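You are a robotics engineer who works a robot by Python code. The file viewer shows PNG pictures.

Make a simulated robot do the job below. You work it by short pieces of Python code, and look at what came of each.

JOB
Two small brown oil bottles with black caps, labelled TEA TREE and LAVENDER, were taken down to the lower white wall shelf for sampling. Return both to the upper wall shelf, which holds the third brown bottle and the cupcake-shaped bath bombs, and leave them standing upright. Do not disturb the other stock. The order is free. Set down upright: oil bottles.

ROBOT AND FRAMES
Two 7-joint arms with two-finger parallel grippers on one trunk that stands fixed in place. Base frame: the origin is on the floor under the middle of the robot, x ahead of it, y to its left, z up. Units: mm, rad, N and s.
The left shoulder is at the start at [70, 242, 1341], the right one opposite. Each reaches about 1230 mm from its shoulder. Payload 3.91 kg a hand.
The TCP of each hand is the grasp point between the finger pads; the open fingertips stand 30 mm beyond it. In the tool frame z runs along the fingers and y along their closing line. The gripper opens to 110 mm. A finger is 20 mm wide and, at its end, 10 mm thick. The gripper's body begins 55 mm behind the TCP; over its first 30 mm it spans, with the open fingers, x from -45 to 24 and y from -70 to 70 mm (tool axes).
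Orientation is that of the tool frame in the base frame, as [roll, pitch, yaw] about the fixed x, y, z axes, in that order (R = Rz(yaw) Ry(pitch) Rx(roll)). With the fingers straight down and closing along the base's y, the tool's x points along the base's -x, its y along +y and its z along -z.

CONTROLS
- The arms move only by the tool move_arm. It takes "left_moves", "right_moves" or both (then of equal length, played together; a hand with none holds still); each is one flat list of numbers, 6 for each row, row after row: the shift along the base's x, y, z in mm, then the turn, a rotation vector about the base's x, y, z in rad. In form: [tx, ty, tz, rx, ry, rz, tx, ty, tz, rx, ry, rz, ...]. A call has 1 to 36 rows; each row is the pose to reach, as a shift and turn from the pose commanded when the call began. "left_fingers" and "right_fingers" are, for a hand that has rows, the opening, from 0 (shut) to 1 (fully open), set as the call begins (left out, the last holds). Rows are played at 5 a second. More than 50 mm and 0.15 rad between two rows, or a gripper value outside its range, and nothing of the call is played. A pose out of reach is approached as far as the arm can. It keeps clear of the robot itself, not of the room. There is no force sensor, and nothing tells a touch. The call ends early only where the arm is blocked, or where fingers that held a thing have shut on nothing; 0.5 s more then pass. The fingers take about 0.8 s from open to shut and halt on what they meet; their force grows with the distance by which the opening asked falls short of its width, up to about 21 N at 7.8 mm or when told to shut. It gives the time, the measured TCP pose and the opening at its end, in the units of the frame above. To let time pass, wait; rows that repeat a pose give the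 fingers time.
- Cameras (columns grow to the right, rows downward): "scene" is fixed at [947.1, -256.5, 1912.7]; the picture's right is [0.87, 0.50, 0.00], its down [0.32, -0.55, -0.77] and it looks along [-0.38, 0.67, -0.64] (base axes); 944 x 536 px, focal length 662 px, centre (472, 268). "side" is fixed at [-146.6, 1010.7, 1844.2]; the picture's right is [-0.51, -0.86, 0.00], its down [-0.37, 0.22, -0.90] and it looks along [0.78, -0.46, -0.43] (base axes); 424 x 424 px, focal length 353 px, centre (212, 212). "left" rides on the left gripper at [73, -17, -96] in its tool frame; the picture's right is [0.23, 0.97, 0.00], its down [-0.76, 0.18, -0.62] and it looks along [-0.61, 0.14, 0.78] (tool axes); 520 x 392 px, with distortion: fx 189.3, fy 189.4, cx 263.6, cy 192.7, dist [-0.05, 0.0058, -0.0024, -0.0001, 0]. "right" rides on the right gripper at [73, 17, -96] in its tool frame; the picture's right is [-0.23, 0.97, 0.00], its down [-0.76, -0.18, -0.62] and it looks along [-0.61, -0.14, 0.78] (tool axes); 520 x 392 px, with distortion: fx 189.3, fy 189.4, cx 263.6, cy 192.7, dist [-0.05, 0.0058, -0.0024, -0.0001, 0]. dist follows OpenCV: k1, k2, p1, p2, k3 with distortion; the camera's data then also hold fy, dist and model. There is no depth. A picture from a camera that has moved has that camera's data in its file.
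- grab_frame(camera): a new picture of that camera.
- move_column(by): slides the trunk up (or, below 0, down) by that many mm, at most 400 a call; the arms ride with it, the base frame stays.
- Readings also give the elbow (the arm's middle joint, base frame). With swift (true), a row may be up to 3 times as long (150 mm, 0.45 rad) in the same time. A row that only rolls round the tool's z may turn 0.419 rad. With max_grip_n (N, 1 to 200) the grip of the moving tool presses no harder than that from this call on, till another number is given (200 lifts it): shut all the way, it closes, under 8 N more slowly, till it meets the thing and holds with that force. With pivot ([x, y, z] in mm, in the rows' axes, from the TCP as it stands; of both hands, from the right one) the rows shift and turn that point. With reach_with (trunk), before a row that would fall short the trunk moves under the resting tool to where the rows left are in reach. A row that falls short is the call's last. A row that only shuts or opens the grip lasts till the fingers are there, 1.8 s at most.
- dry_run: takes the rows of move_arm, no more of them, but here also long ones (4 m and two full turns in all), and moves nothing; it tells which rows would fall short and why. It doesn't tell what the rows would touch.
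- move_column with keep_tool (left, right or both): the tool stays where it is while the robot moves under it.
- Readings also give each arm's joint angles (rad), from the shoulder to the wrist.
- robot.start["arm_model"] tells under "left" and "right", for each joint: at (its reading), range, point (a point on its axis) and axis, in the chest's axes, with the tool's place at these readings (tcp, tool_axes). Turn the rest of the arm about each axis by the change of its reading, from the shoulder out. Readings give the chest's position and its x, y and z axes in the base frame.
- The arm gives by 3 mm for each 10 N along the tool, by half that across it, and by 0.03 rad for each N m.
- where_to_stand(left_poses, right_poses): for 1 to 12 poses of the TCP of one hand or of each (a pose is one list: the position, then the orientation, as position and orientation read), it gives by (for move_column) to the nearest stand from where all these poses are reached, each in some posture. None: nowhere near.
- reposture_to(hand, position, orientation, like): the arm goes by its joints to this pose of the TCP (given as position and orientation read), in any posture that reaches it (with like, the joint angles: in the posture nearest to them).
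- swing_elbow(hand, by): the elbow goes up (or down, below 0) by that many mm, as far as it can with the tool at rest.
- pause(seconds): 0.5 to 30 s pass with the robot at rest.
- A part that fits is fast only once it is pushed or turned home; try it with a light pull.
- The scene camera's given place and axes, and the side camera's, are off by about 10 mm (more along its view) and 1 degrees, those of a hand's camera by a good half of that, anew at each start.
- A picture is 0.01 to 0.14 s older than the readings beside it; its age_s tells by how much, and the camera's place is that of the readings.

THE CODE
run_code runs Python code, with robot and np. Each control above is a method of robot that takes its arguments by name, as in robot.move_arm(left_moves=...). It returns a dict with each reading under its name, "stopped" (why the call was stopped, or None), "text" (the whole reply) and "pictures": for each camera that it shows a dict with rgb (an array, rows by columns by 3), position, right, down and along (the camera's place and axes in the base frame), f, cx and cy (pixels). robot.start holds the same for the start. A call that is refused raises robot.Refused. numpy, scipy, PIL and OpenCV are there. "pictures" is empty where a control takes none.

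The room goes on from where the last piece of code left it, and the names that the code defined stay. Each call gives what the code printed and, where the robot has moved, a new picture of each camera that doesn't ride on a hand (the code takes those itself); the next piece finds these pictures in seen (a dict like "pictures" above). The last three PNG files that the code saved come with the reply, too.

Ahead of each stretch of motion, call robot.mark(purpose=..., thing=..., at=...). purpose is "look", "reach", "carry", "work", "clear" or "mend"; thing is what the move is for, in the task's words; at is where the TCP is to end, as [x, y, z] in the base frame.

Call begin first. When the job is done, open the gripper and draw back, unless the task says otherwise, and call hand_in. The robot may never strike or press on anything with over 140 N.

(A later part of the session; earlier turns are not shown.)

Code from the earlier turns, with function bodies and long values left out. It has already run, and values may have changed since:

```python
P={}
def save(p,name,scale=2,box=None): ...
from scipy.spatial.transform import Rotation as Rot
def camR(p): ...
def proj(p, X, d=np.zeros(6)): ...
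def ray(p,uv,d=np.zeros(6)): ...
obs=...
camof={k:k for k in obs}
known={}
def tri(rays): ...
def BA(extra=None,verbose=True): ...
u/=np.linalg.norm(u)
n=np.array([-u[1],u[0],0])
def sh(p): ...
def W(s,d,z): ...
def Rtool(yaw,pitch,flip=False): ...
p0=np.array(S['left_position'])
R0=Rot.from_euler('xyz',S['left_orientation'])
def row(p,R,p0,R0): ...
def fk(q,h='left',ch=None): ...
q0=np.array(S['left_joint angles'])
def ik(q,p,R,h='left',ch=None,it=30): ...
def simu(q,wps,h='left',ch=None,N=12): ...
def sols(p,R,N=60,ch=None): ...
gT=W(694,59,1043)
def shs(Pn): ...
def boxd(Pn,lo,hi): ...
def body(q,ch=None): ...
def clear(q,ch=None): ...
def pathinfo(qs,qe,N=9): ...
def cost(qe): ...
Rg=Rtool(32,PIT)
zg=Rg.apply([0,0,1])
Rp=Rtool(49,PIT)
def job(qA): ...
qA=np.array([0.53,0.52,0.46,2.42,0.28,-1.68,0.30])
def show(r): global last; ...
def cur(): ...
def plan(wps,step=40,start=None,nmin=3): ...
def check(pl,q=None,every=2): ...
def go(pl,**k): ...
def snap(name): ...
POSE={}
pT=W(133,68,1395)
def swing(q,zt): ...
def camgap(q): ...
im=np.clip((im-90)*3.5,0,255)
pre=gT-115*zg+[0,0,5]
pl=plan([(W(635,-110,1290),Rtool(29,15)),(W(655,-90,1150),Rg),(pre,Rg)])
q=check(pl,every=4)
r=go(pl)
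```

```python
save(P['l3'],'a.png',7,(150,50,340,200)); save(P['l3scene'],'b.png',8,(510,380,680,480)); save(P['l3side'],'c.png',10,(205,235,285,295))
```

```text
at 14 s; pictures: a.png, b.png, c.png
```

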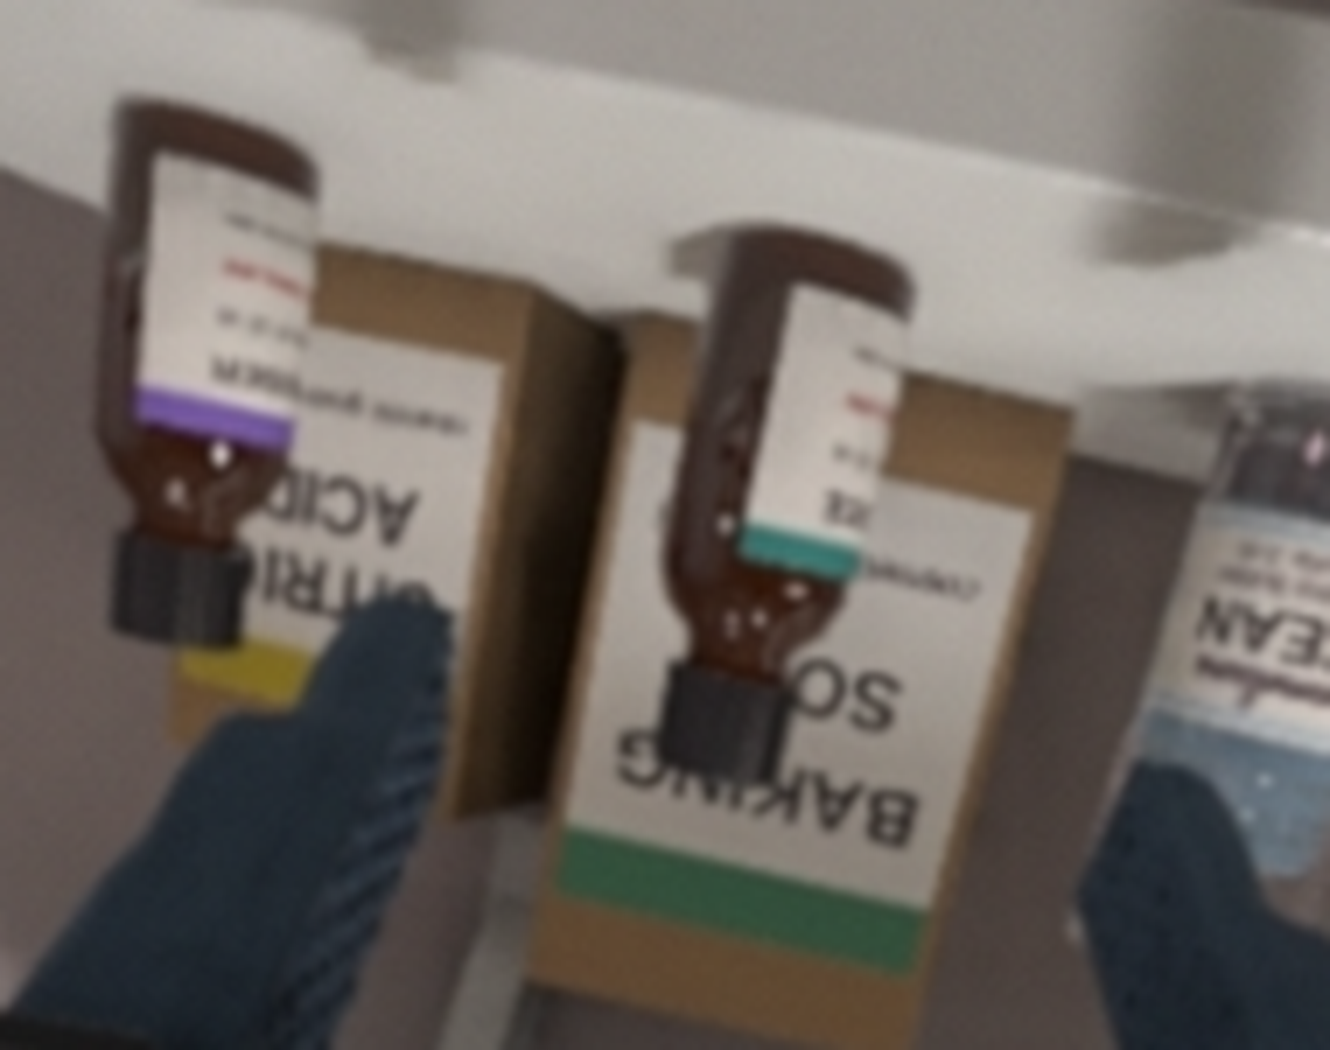

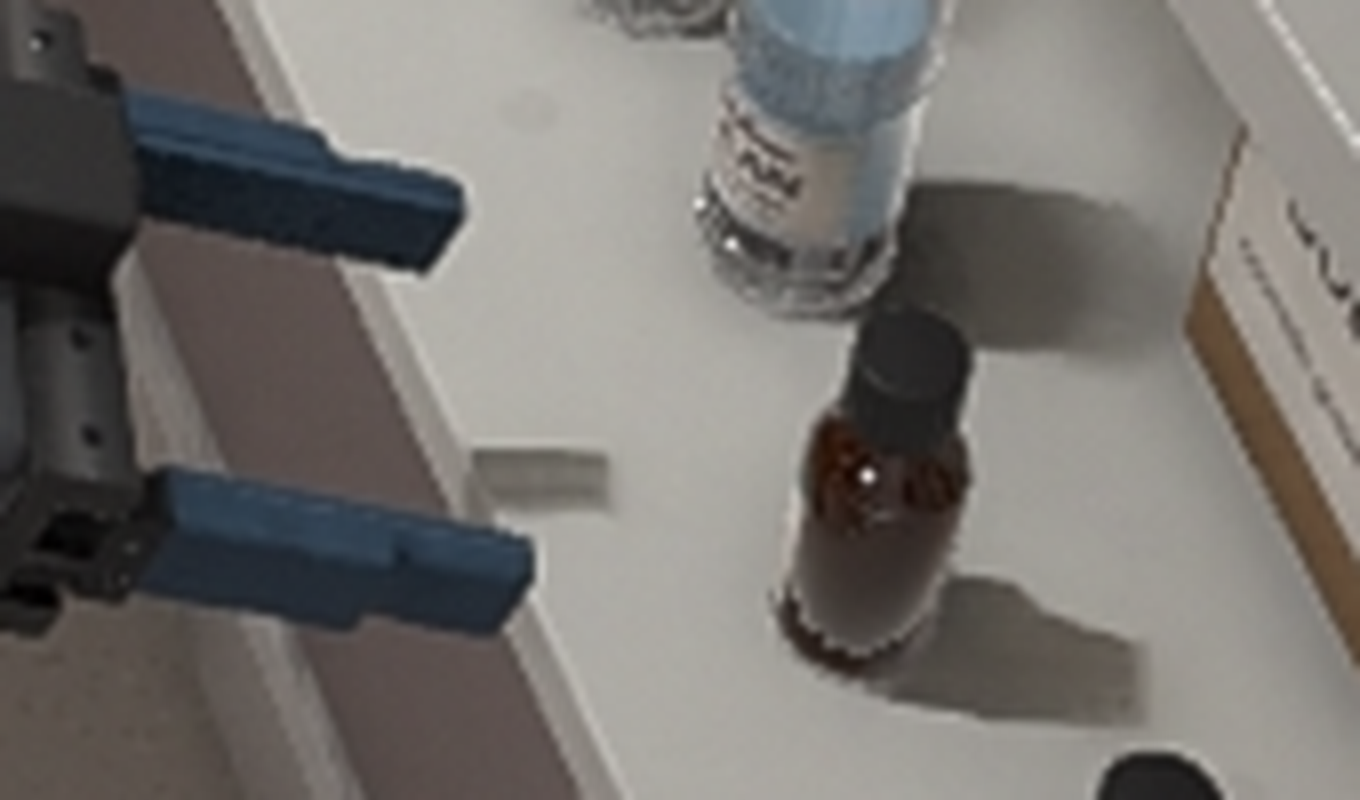

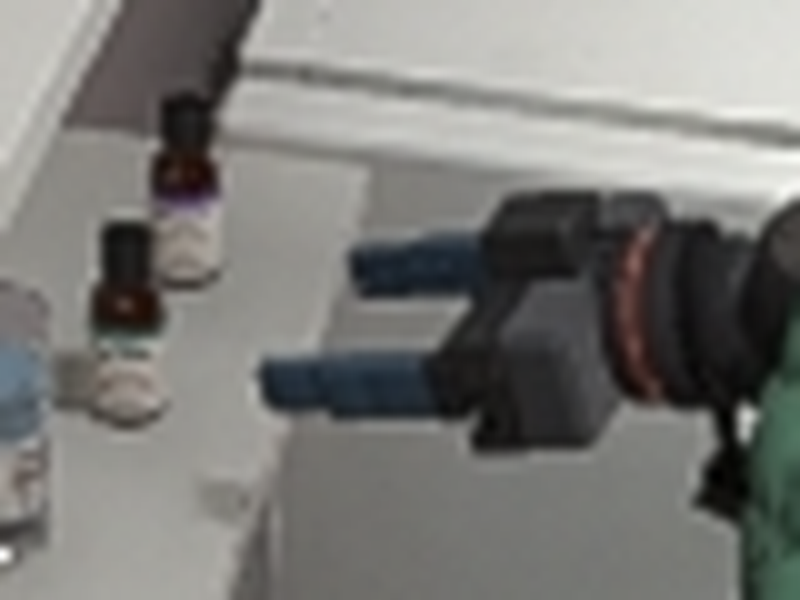

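```python
def kn(name,pose,v): known[name]=pose[0]+pose[1].apply(v)
kn('a1',POSE['l3'],[10,36.5,30]);kn('a2',POSE['l3'],[-10,36.5,30]);kn('a3',POSE['l3'],[10,-36.5,30]);kn('a4',POSE['l3'],[-10,-36.5,30]);kn('a5',POSE['l3'],[10,-45.5,30]);kn('a6',POSE['l3'],[0,41.5,30]);kn('a7',POSE['l3'],[0,-41.5,30])
kn('b1',POSE['l2'],[10,36.5,30]);kn('b5',POSE['l2'],[10,-45.5,30])
for i,v in enumerate(([10,55,30],[-10,55,30],[10,-55,30],[-10,-55,30])): kn('c%d'%i,(p0,R0),v)
obs['left'].update(c0=(334,164),c1=(324.5,183),c2=(189,132),c3=(189.5,154))
obs['l3']=dict(capT=(150+716/7,50+768/7),capL=(150+175/7,50+636/7),LRf=(113/2.5,68/2.5),a1=(150+1135/7,50+765/7),a2=(150+1080/7,50+893/7),a3=(150+452/7,50+612/7),box=(150+1076/7,50+410/7))
obs['scene']['box']=(560+491/5,340+405/5); obs['right']['box']=(340+527/6,20+670/6)
obs['l2']=dict(URf=(30+124/5,26))
obs['l3scene']=dict(a1=(510+422/8,380+274/8),a2=(510+464/8,380+212/8),a5=(510+495/8,380+635/8),a4=(510+530/8,380+538/8))
obs['l2scene']=dict(b1=(380+785/5,140+322/5),b5=(380+795/5,140+510/5))
obs['l3side']=dict(a6=(231.3,273.1),a7=(240.4,262))
def extra(D,X):
    r=[(X['box'][2]-X['LRf'][2])/.5]
    for k,uv in(('capT',(150+817/7,50+268/7)),('capL',(150+220/7,50+143/7))):
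        r+=list((proj(P['l3'],np.r_[X[k][:2],X['LRf'][2]],D['left'])-uv)/1.0)
    for uv in((30+1060/5,385/5),(260+285/5,40+275/5),(260+615/5,40+365/5),(260+1000/5,40+480/5)):
        o,v=ray(P['l2'],uv,D['left']); a=X['ULb'];b=X['URb']; nn=np.cross(a-o,b-o); nn/=np.linalg.norm(nn); r.append(v@nn*189/.7)
    return r
D,X=BA(extra)
print({k:sh(v).round(1).tolist() for k,v in X.items() if k not in known})
o,v=ray(P['l3'],(150+700/7,50+350/7),D['left']);o,v2=ray(P['l3'],(150+890/7,50+395/7),D['left'])
print('diam',np.linalg.norm(v-v2)*np.linalg.norm(X['capT']-[0,0,65]-o))
for h in(10,20,30,40,50,55,60,70): print(h,(proj(P['l3'],np.r_[X['capT'][:2],X['LRf'][2]+h],D['left'])-[150,50])*7)
```

```text
scene [14.894  7.461 20.005 -0.015  0.002  0.006]
side [ 1.929  1.424 -5.79   0.002  0.011  0.003]
left [-0.44   3.204 -2.412  0.006 -0.003  0.004]
right [ 0.473  3.691 21.839  0.013  0.006 -0.003]
LLf [ 303.9  864.1 1011.7] [1.8 2.4 0.9] {'scene': [0.1, -0.3], 'left': [-0.2, -0.1]}
LRf [ 931.7  237.7 1011.7] [3.  1.  0.8] {'side': [0.5, -0.0], 'right': [1.0, -0.2], 'l3': [-0.3, 0.8]}
ULb [ 469.3 1035.3 1359. ] [1.8 2.5 0.9] {'scene': [-0.3, -0.2], 'side': [-0.2, -0.4]}
ULf [ 303.7  865.8 1358.9] [1.8 2.5 0.9] {'scene': [-0.0, -0.3], 'side': [0.0, -0.1]}
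URb [1106.8  404.9 1359.3] [1.1 1.7 0.9] {'scene': [-0.1, 0.0], 'side': [-0.2, -0.4]}
URf [ 940.6  235.3 1359.1] [1.1 1.  0.8] {'scene': [-0.1, 0.0], 'side': [-0.2, -0.3], 'l2': [0.0, -0.1]}
blue [ 635.1  630.8 1038.7] [1.3 1.8 1.8] {'scene': [-0.1, -0.1], 'side': [-0.3, -0.0], 'left': [-0.2, 0.1], 'right': [-0.1, -0.1]}
box [ 873.9  519.5 1011.8] [1.2 1.5 0.8] {'scene': [0.1, 0.1], 'right': [-0.5, 0.1], 'l3': [0.3, 0.0]}
cap3 [ 505.6  774.1 1441.1] [0.9 2.  1.2] {'scene': [-0.3, 0.4], 'side': [0.4, 0.5], 'left': [0.3, 0.7]}
capL [ 909.4  349.3 1091.6] [1.1 0.8 0.9] {'scene': [0.1, -0.1], 'side': [-0.0, -0.0], 'left': [0.0, -0.0], 'l3': [0.0, -0.1]}
capT [ 838.9  419.8 1091.5] [1.  0.9 0.8] {'scene': [-0.0, 0.4], 'side': [-0.1, 0.1], 'left': [0.0, 0.2], 'right': [-0.1, 0.6], 'l3': [0.1, 0.2]}
mango [ 874.8  423.4 1386.5] [1.  1.9 1.4] {'scene': [0.0, -0.0], 'side': [0.1, 0.2]}
orange [ 567.5  707.2 1038.1] [1.4 1.9 1.8] {'scene': [-0.1, -0.2], 'side': [-0.1, 0.2], 'left': [-0.3, 0.1]}
pink [ 453.9  823.7 1038.9] [1.5 2.1 1.8] {'scene': [0.0, -0.0], 'side': [0.1, 0.1], 'left': [0.0, 0.1]}
plain [ 939.   360.5 1386.4] [1.  1.9 1.5] {'scene': [-0.1, 0.0], 'side': [-0.2, -0.3]}
purple [ 380.   888.2 1037.7] [2.  4.1 3.8] {'scene': [0.1, -0.0], 'left': [-0.1, -0.1]}
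yellow [ 508.1  772.7 1039.3] [1.5 2.  1.8] {'scene': [-0.1, -0.2], 'side': [0.3, 0.3], 'left': [-0.1, 0.6]}
lp {'scene': [-0.2, -0.1], 'side': [-0.4, 0.4]}
lm {'scene': [0.2, -0.7], 'side': [-0.7, 0.4]}
rp {'scene': [0.6, 0.5], 'side': [-0.2, 0.6]}
rm {'scene': [0.5, -1.5], 'side': [-0.1, 0.2]}
a1 {'l3': [-0.3, -2.8], 'l3scene': [1.1, 1.4]}
a2 {'l3': [-1.7, 0.1], 'l3scene': [1.3, 1.2]}
a3 {'l3': [0.8, -2.2]}
a4 {'l3scene': [0.5, -0.3]}
a5 {'l3scene': [0.0, 0.7]}
a6 {'l3side': [0.1, 0.1]}
a7 {'l3side': [0.1, 0.0]}
b1 {'l2scene': [0.0, 0.9]}
b5 {'l2scene': [-0.6, 0.6]}
c0 {'left': [-1.1, -0.3]}
c1 {'left': [-2.1, 0.6]}
c2 {'left': [1.1, 0.1]}
c3 {'left': [0.5, 2.7]}
{'LLf': [3.6, -3.5, 1011.7], 'LRf': [890.5, -3.8, 1011.7], 'ULb': [-0.1, 234.5, 1359.0], 'ULf': [2.3, -2.5, 1358.9], 'URb': [896.4, 238.3, 1359.3], 'URf': [898.4, 0.8, 1359.1], 'blue': [402.8, 65.1, 1038.7], 'box': [650.6, 154.9, 1011.8], 'cap3': [210.0, 75.2, 1441.1], 'capL': [795.9, 59.5, 1091.6], 'capT': [696.1, 59.6, 1091.5], 'mango': [719.1, 87.6, 1386.5], 'orange': [301.0, 71.5, 1038.1], 'pink': [138.3, 73.8, 1038.9], 'plain': [808.9, 88.4, 1386.4], 'purple': [40.4, 67.3, 1037.7], 'yellow': [212.7, 76.0, 1039.3]}
diam 30.24323273388532
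10 [808.95750547 328.2239667 ]
20 [794.67828197 396.21693125]
30 [780.76998994 462.57150264]
40 [767.2282976  527.30118546]
50 [754.04825583 590.4221174 ]
55 [747.59214776 621.385064  ]
60 [741.22433702 651.9530567 ]
70 [728.75048731 711.91526645]
at 14 s; pictures: none, as the robot has not moved
```

```python
gT=np.r_[X['capT'][:2],1044.5]; gL=np.r_[X['capL'][:2],1044.5]
robot.mark(purpose='reach',thing='TEA TREE oil bottle',at=gT.round().tolist())
r=go(plan([(gT,Rg)],step=28)); snap('l4')
assert r['stopped'] is None and np.linalg.norm(np.array(r['left_position'])-gT)<5
r=robot.move_arm(left_moves=[0]*6,left_fingers=0.0,max_grip_n=15); show(r); snap('l5')
save(P['l4'],'a.png',2); save(P['l5'],'b.png',2); save(P['l5scene'],'c.png',6,(520,380,690,500))
```

```text
t 15.2 stop None tcp [839.4, 418.3, 1042.7] [ 697.6   58.9 1042.7] ori [-3.134, 1.219, -2.582] grip 73.1 
 q [0.295, 0.614, -0.449, 1.791, -0.408, -1.168, 1.194] elbow [ 182. -282. 1048.] chest [12.7, 1.6, 1470.7]
t 17.0 stop None tcp [840.8, 419.2, 1043.8] [ 697.9   60.6 1043.8] ori [3.14, 1.215, -2.59] grip 31.6 
 q [0.295, 0.614, -0.449, 1.791, -0.407, -1.169, 1.189] elbow [ 182. -282. 1048.] chest [12.6, 1.6, 1470.7]
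at 17 s; pictures: scene, side, a.png, b.png, c.png
```

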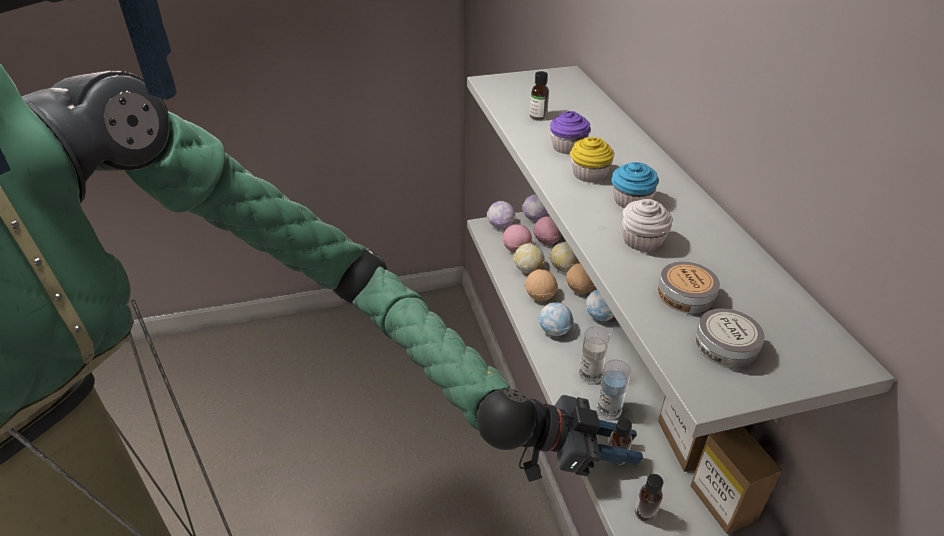

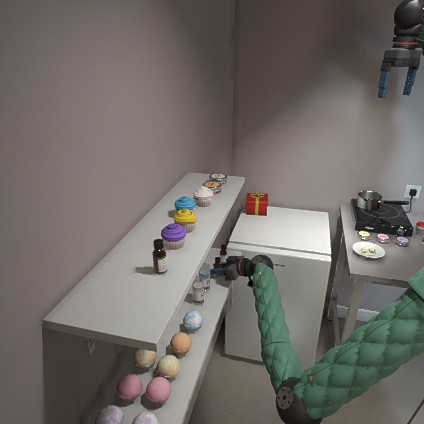

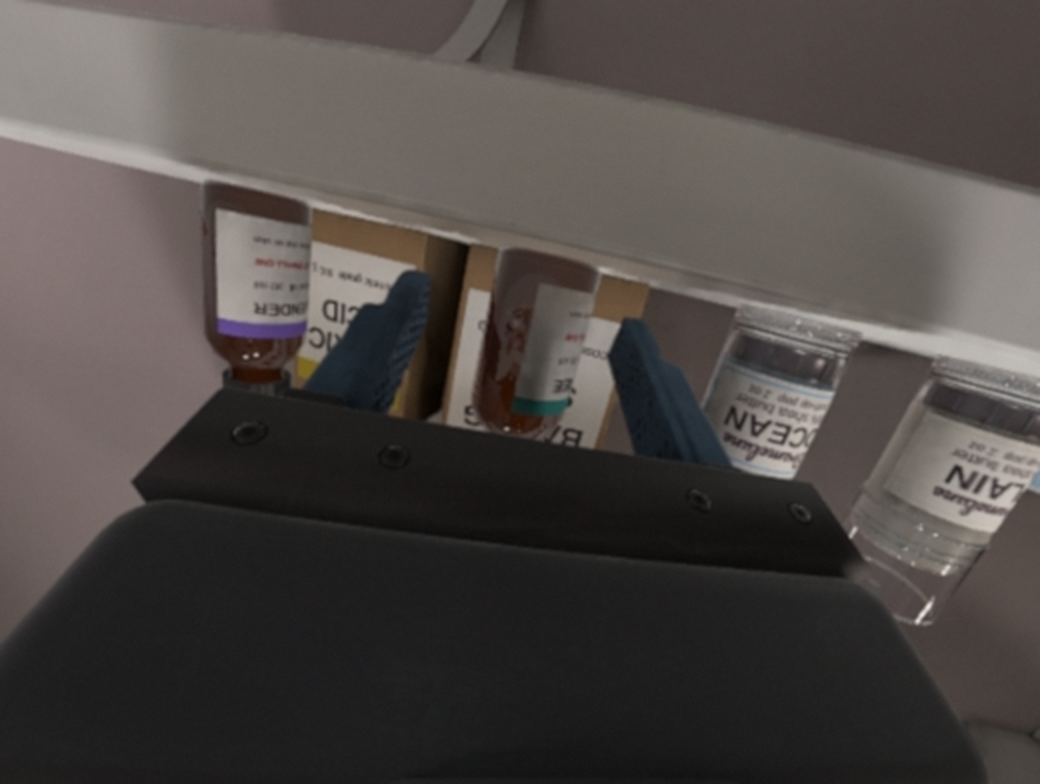

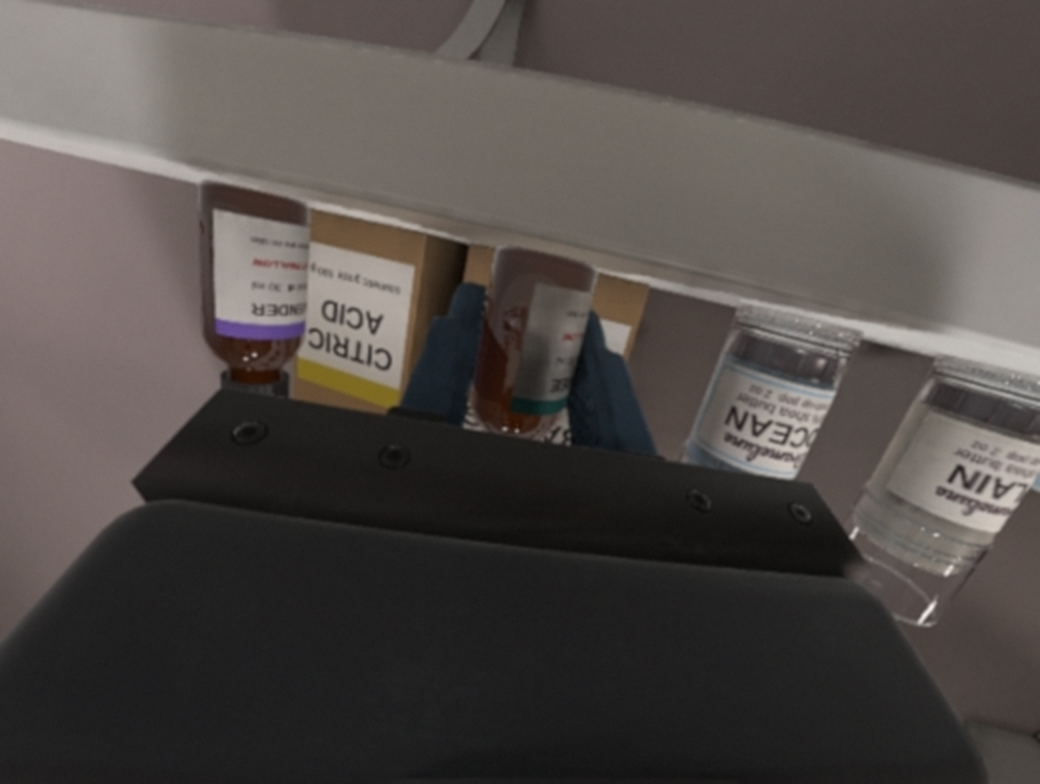

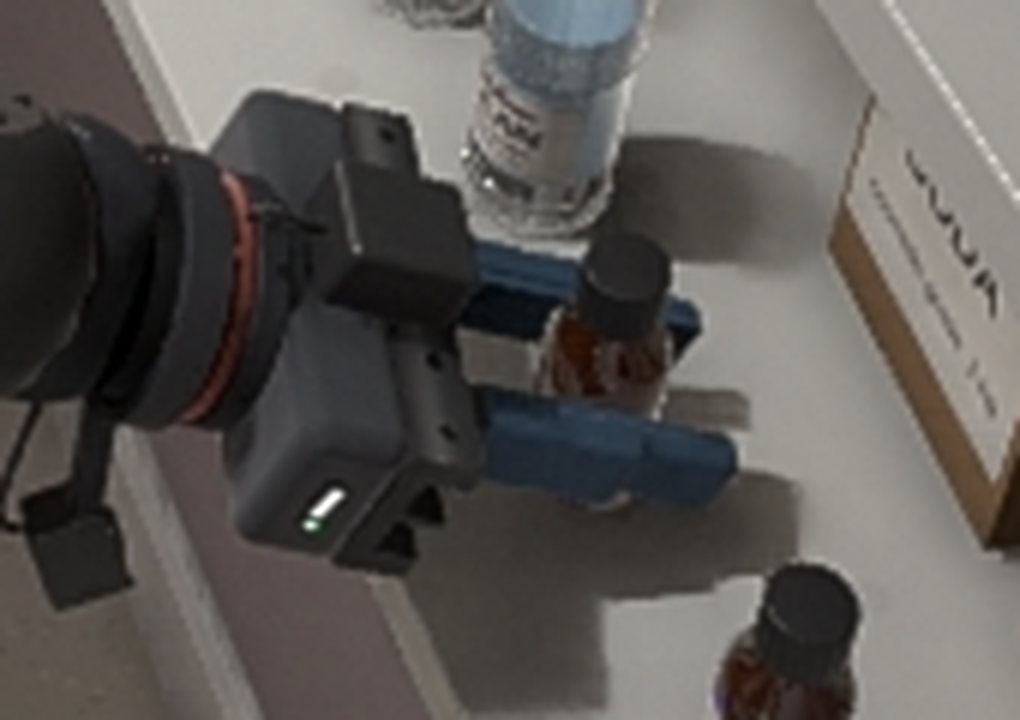

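```python
gposeT=cur()
Rp=Rot.from_euler('z',17,degrees=True)*gposeT[1]
pT=W(137,68,1393)
wps=[(gT+[0,0,28]-8*n,Rg),(W(665,-65,1150),Rg),(W(610,-88,1340),Rtool(29,14)),(W(520,-48,1460),Rtool(29,10)),(W(330,0,1500),Rtool(38,10)),(W(175,12,1488),Rtool(46,15)),(W(139,52,1445),Rp),(pT+[0,0,16],Rp)]
pl=plan(wps,step=42); q=check(pl,every=3)
dr=robot.dry_run(left_moves=pl[0].ravel().tolist())['text']; print(dr)
assert dr.startswith('every row')
robot.mark(purpose='carry',thing='TEA TREE oil bottle',at=pT.round().tolist())
r=go(pl); snap('l6')
save(P['l6'],'a.png',2); save(P['l6scene'],'b.png',6,(420,20,620,160)); save(P['l6side'],'c.png',7,(90,220,240,340))
```

```text
0 [ 698.   58. 1054.] [ 0.3   0.61 -0.45  1.8  -0.39 -1.19  1.17] 0.0 elb [ 184. -281. 1050.] clr -49
3 [ 680.  -22. 1118.] [ 0.25  0.63 -0.44  2.04 -0.39 -1.38  1.12] 0.0 elb [ 164. -291. 1047.] clr 14
6 [ 648.  -78. 1213.] [ 0.26  0.67 -0.41  2.26 -0.34 -1.55  1.03] 0.0 elb [ 151. -278. 1060.] clr 112
9 [ 613.  -88. 1332.] [ 0.35  0.73 -0.32  2.4  -0.23 -1.64  0.92] 0.0 elb [ 150. -236. 1099.] clr 39
12 [ 551.  -62. 1436.] [ 0.4   0.85 -0.13  2.46 -0.03 -1.65  0.85] 0.0 elb [ 118. -200. 1152.] clr 48
15 [ 446.  -25. 1485.] [ 0.21  0.97  0.23  2.47  0.18 -1.58  0.82] 0.0 elb [  27. -220. 1188.] clr 34
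18 [ 325.    1. 1500.] [-0.01  0.92  0.63  2.46  0.27 -1.54  0.68] 0.0 elb [ -18. -276. 1161.] clr 45
21 [ 202.    8. 1493.] [-0.13  0.82  0.95  2.42  0.38 -1.54  0.5 ] 0.0 elb [ -33. -333. 1123.] clr 36
24 [ 138.   59. 1433.] [-0.18  0.76  1.    2.29  0.39 -1.5   0.43] 0.0 elb [ -36. -364. 1102.] clr -17
26 [ 137.   68. 1409.] [-0.2   0.73  0.98  2.27  0.36 -1.45  0.43] 0.1 elb [ -31. -377. 1090.] clr -16
every row is in reach
t 23.6 stop None tcp [449.1, 819.6, 1410.2] [ 137.8   67.5 1410.2] ori [-3.139, 1.224, -2.29] grip 31.6 
 q [-0.19, 0.716, 0.984, 2.276, 0.354, -1.44, 0.424] elbow [ -29. -380. 1088.] chest [8.2, 4.5, 1471.3]
at 24 s; pictures: scene, side, a.png, b.png, c.png
```

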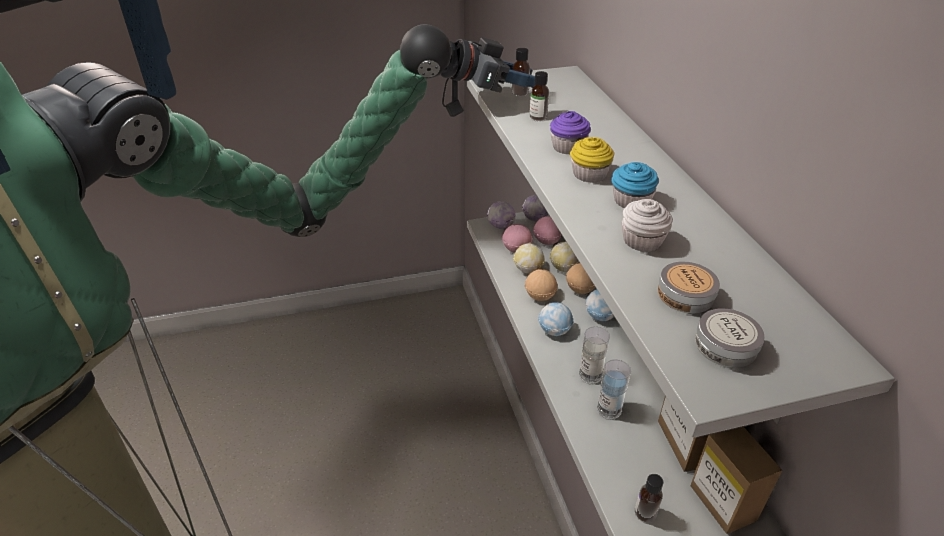

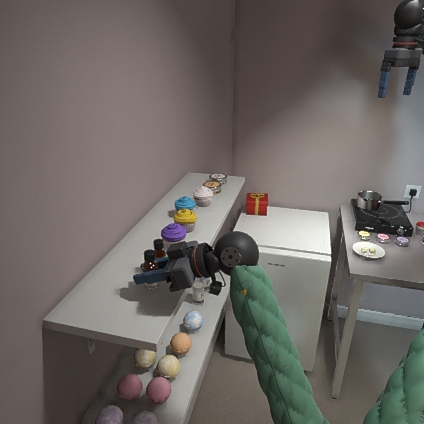

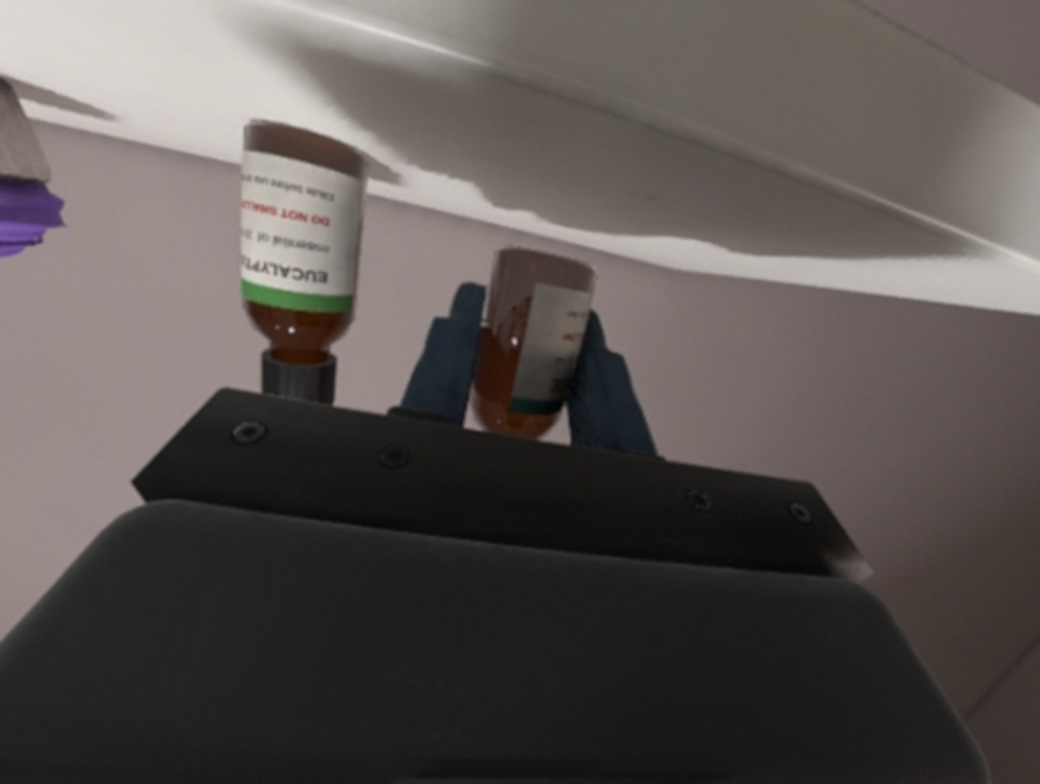

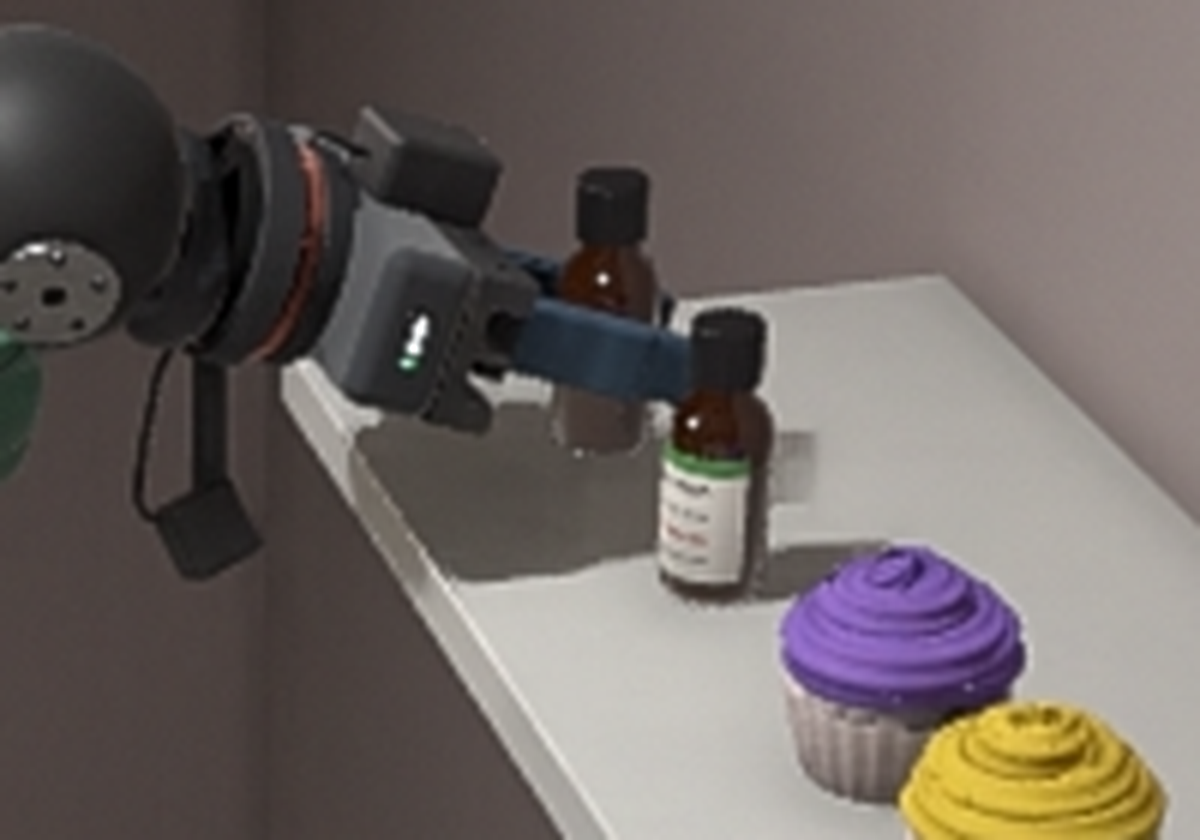

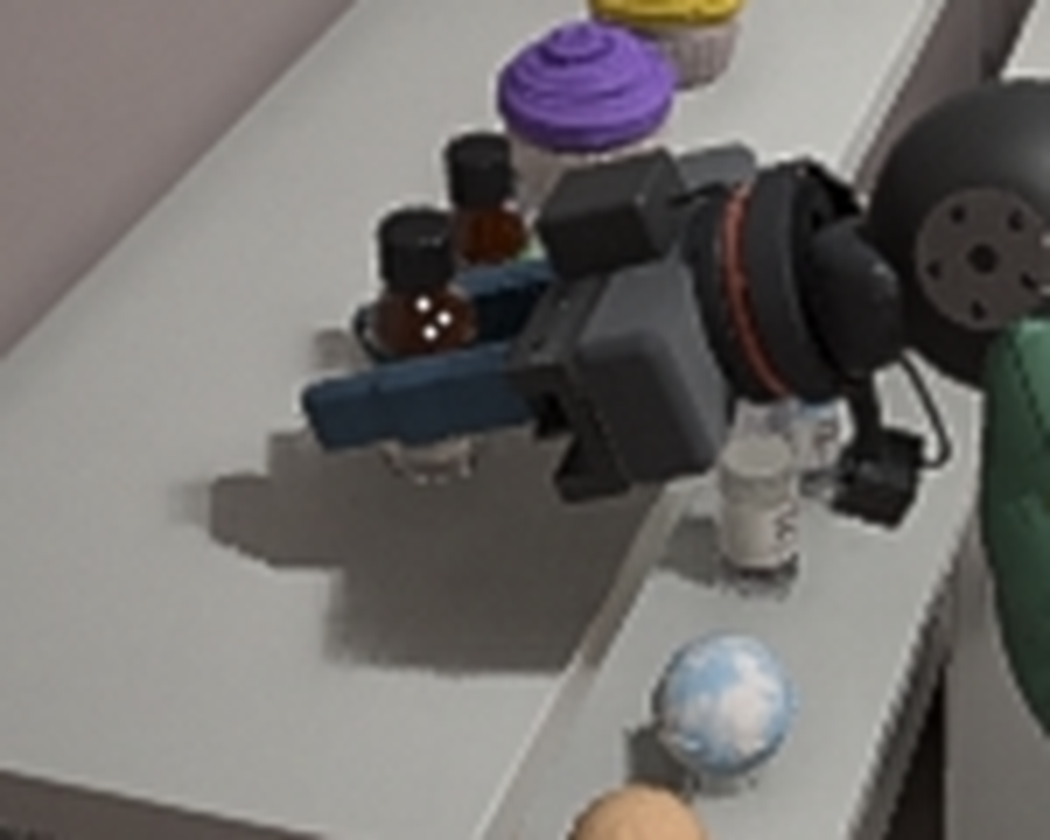

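```python
def zat(p,uv,xy):
    o,v=ray(p,uv,D['left']); k=((np.array(xy[:2])-o[:2])@v[:2])/(v[:2]@v[:2]); return sh(o+k*v)
def atd(p,uv,d):
    o,v=ray(p,uv,D['left']); k=(d-sh(o)[1])/(v@n); return sh(o+k*v)
print('cam',sh(ray(P['l6'],(0,0),D['left'])[0]))
print('third base front',atd(P['l6'],(308/2,129/2),75-14))
print('held base front',atd(P['l6'],(548/2,252/2),67.5-16))
print('back edge',atd(P['l6'],(560/2,240/2),237),atd(P['l6'],(150/2,144/2),237))
print('front edge',atd(P['l6'],(430/2,47/2),-1),atd(P['l6'],(1000/2,252/2),-1))
print('pick: base front',atd(P['l5'],(548/2,252/2),60.6-15.5))
print('tilt',np.degrees(np.arccos((cur()[1]*gposeT[1].inv()).apply([0,0,1])[2])))
```

```text
cam [ 160.84774495  -49.36771842 1378.13089034]
third base front [ 203.8908427    61.         1360.03916648]
held base front [ 141.52637686   51.5        1375.34462144]
back edge [  99.33073347  237.         1360.22597363] [ 364.52767358  237.         1360.23307798]
front edge [ 168.48258071   -1.         1359.77192549] [  80.59172959   -1.         1359.69786797]
pick: base front [ 696.79418894   45.1        1008.82498203]
tilt 0.5222218077180717
at 24 s; pictures: none, as the robot has not moved
```

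```python
p,R=cur()
r=go(plan([(p-[0,0,15.8],Rp)],step=10)); snap('l7'); save(P['l7'],'a.png',2); save(P['l7scene'],'b.png',6,(420,20,620,160))
print('held base front',atd(P['l7'],(548/2,252/2),sh(cur()[0])[1]-16),'tilt',np.degrees(np.arccos((cur()[1]*gposeT[1].inv()).apply([0,0,1])[2])))
```

```text
t 24.7 stop None tcp [446.8, 819.7, 1395.6] [ 136.1   65.9 1395.6] ori [3.134, 1.212, -2.299] grip 31.6 
 q [-0.211, 0.698, 0.979, 2.274, 0.347, -1.421, 0.426] elbow [ -29. -387. 1083.] chest [8.1, 4.6, 1470.9]
held base front [ 139.86750278   49.94078695 1358.99929876] tilt 0.2097638290627561
at 25 s; pictures: scene, side, a.png, b.png
```

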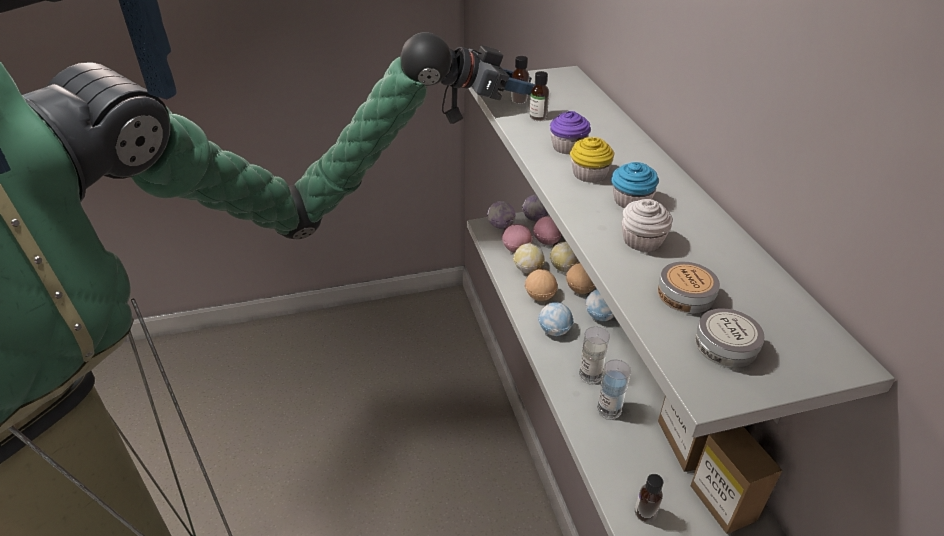

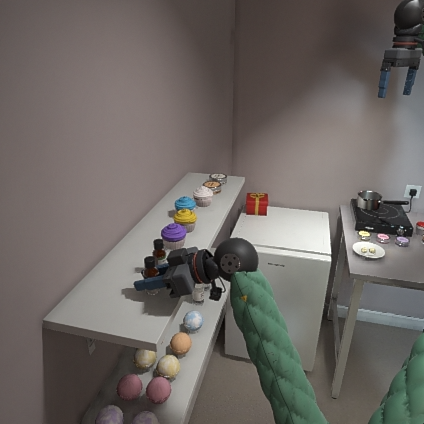

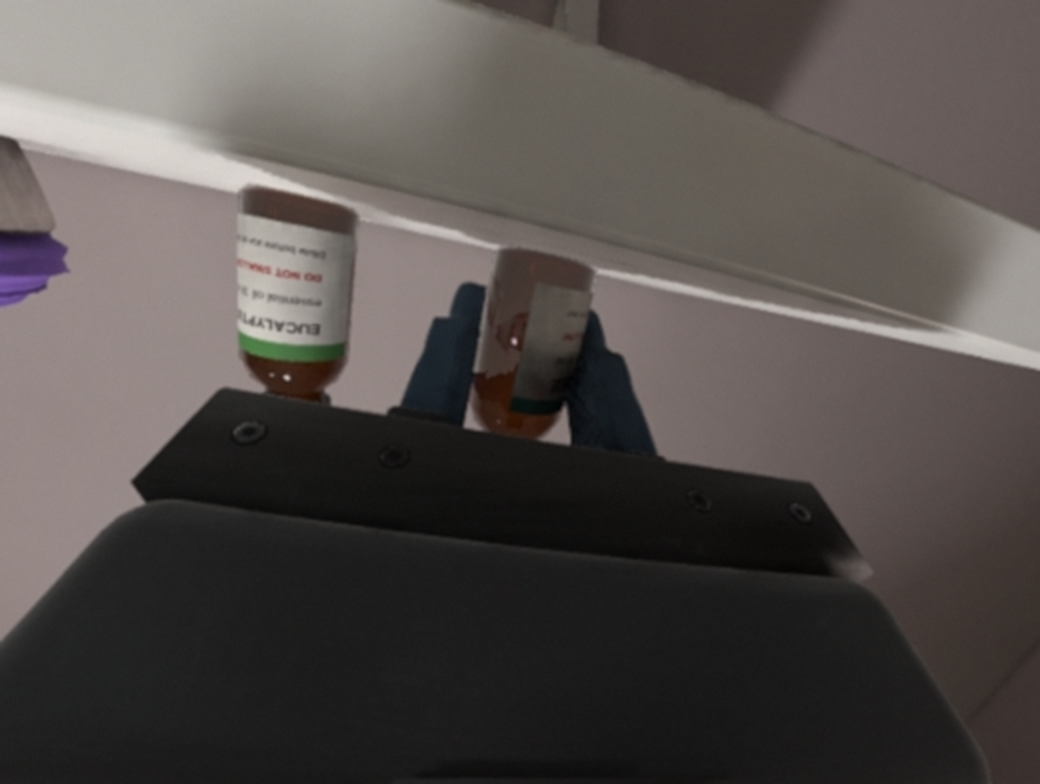

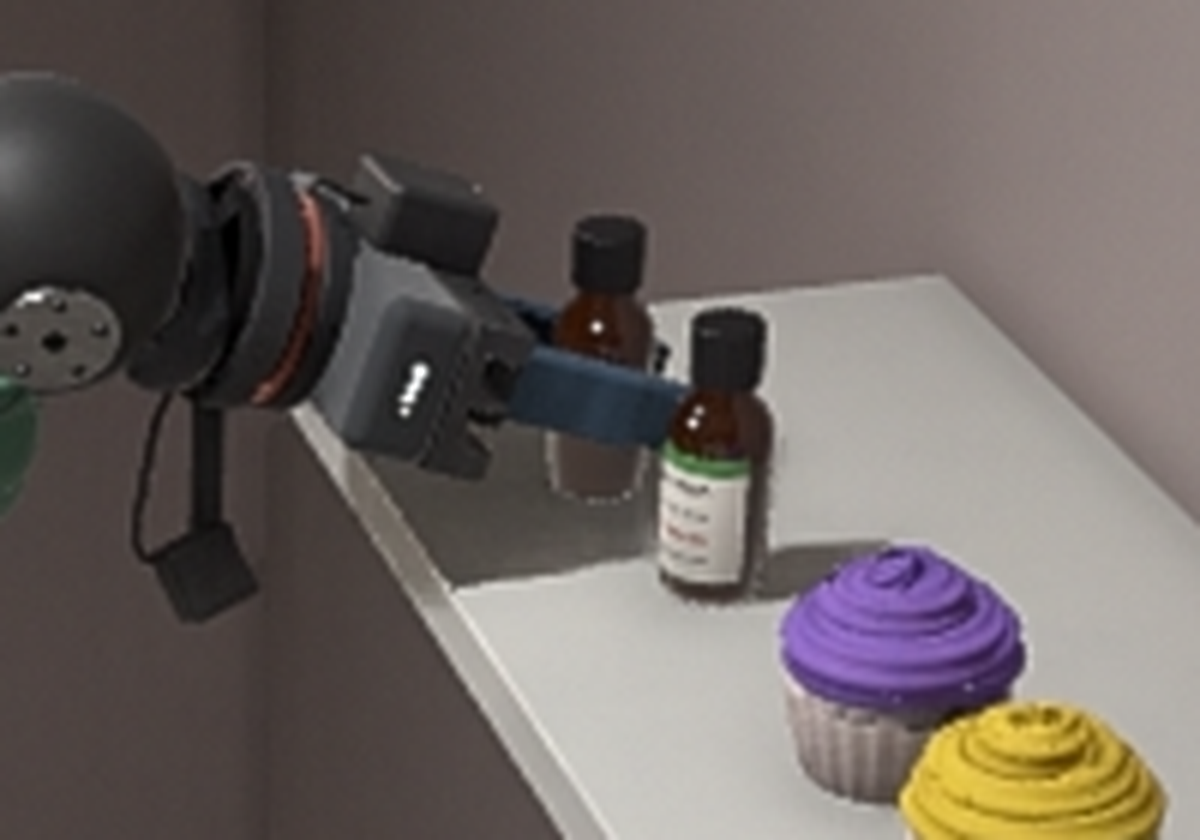

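```python
print('third base',atd(P['l7'],(300/2,194/2),61))
placeT=cur(); back=W(141,0,1455); Rb=Rtool(48,15)
robot.mark(purpose='clear',thing='TEA TREE oil bottle',at=back.round().tolist())
r=robot.move_arm(left_moves=[0]*6,left_fingers=0.52); show(r)
assert r['left_grip_width']>52
r=go(plan([(W(139,25,1418),Rp),(back,Rb)],step=30)); snap('l8')
assert r['stopped'] is None
preL=gL-85*zg+[0,0,5]
wps=[(W(215,0,1490),Rtool(45,12)),(W(340,-3,1497),Rtool(38,10)),(W(540,-55,1465),Rtool(29,10)),(W(690,-105,1320),Rtool(29,14)),(W(757,-82,1150),Rg),(preL,Rg)]
pl=plan(wps,step=44); q=check(pl,every=3)
dr=robot.dry_run(left_moves=pl[0].ravel().tolist())['text']; print(dr)
assert dr.startswith('every row')
robot.mark(purpose='reach',thing='LAVENDER oil bottle',at=gL.round().tolist())
r=go(pl,left_fingers=0.66); snap('l9')
save(P['l8'],'a.png',2); save(P['l9'],'b.png',2.5); save(P['l9scene'],'c.png',6,(420,20,620,160))
print('expected cap',proj(P['l9'],X['capL'],D['left'])*2.5,'base',proj(P['l9'],np.r_[X['capL'][:2],1010],D['left'])*2.5)
```

```text
third base [ 203.66778399   61.         1358.47993347]
t 25.4 stop None tcp [446.5, 820.0, 1395.6] [ 135.7   65.9 1395.6] ori [3.134, 1.211, -2.299] grip 57.6 
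 q [-0.211, 0.7, 0.981, 2.274, 0.349, -1.421, 0.426] elbow [ -30. -390. 1081.] chest [8.0, 4.4, 1470.9]
t 27.5 stop None tcp [402.6, 771.6, 1453.4] [ 138.8    0.7 1453.4] ori [-3.12, 1.308, -2.28] grip 57.6 
 q [-0.209, 0.702, 1.072, 2.417, 0.384, -1.489, 0.424] elbow [ -33. -387. 1084.] chest [9.2, 5.1, 1470.8]
0 [ 148.    1. 1460.] [-0.2   0.72  1.06  2.42  0.38 -1.5   0.44] 0.0 elb [ -33. -381. 1089.] clr 5
3 [ 255.   -1. 1494.] [-0.1   0.85  0.82  2.46  0.3  -1.54  0.59] 0.0 elb [ -29. -314. 1134.] clr 38
6 [ 385.   -9. 1495.] [ 0.07  0.99  0.44  2.46  0.23 -1.56  0.79] 0.0 elb [ -11. -245. 1191.] clr 40
9 [ 509.  -45. 1474.] [ 0.38  1.02 -0.05  2.47  0.12 -1.63  0.94] 0.0 elb [  51. -184. 1221.] clr 40
12 [ 617.  -83. 1414.] [ 0.56  0.83 -0.4   2.41 -0.12 -1.73  0.96] 0.0 elb [ 163. -172. 1170.] clr 57
15 [ 694. -105. 1313.] [ 0.53  0.69 -0.58  2.3  -0.3  -1.7   1.02] 0.0 elb [ 215. -204. 1116.] clr 60
18 [ 743.  -92. 1193.] [ 0.46  0.61 -0.65  2.12 -0.38 -1.62  1.13] 0.0 elb [ 234. -241. 1075.] clr 108
21 [ 774.  -39. 1095.] [ 0.44  0.58 -0.68  1.89 -0.42 -1.44  1.24] 0.0 elb [ 241. -254. 1063.] clr 27
23 [ 778.  -18. 1079.] [ 0.45  0.58 -0.68  1.84 -0.42 -1.39  1.26] 0.1 elb [ 243. -252. 1064.] clr 7
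every row is in reach
t 32.8 stop None tcp [841.7, 306.2, 1078.4] [ 778.4  -18.8 1078.4] ori [3.124, 1.221, -2.603] grip 72.7 
 q [0.415, 0.55, -0.625, 1.841, -0.45, -1.368, 1.213] elbow [ 244. -271. 1049.] chest [13.8, 0.8, 1470.6]
expected cap [636.98564473 433.16053761] base [680.01661409 226.12244231]
at 33 s; pictures: scene, side, a.png, b.png, c.png
```

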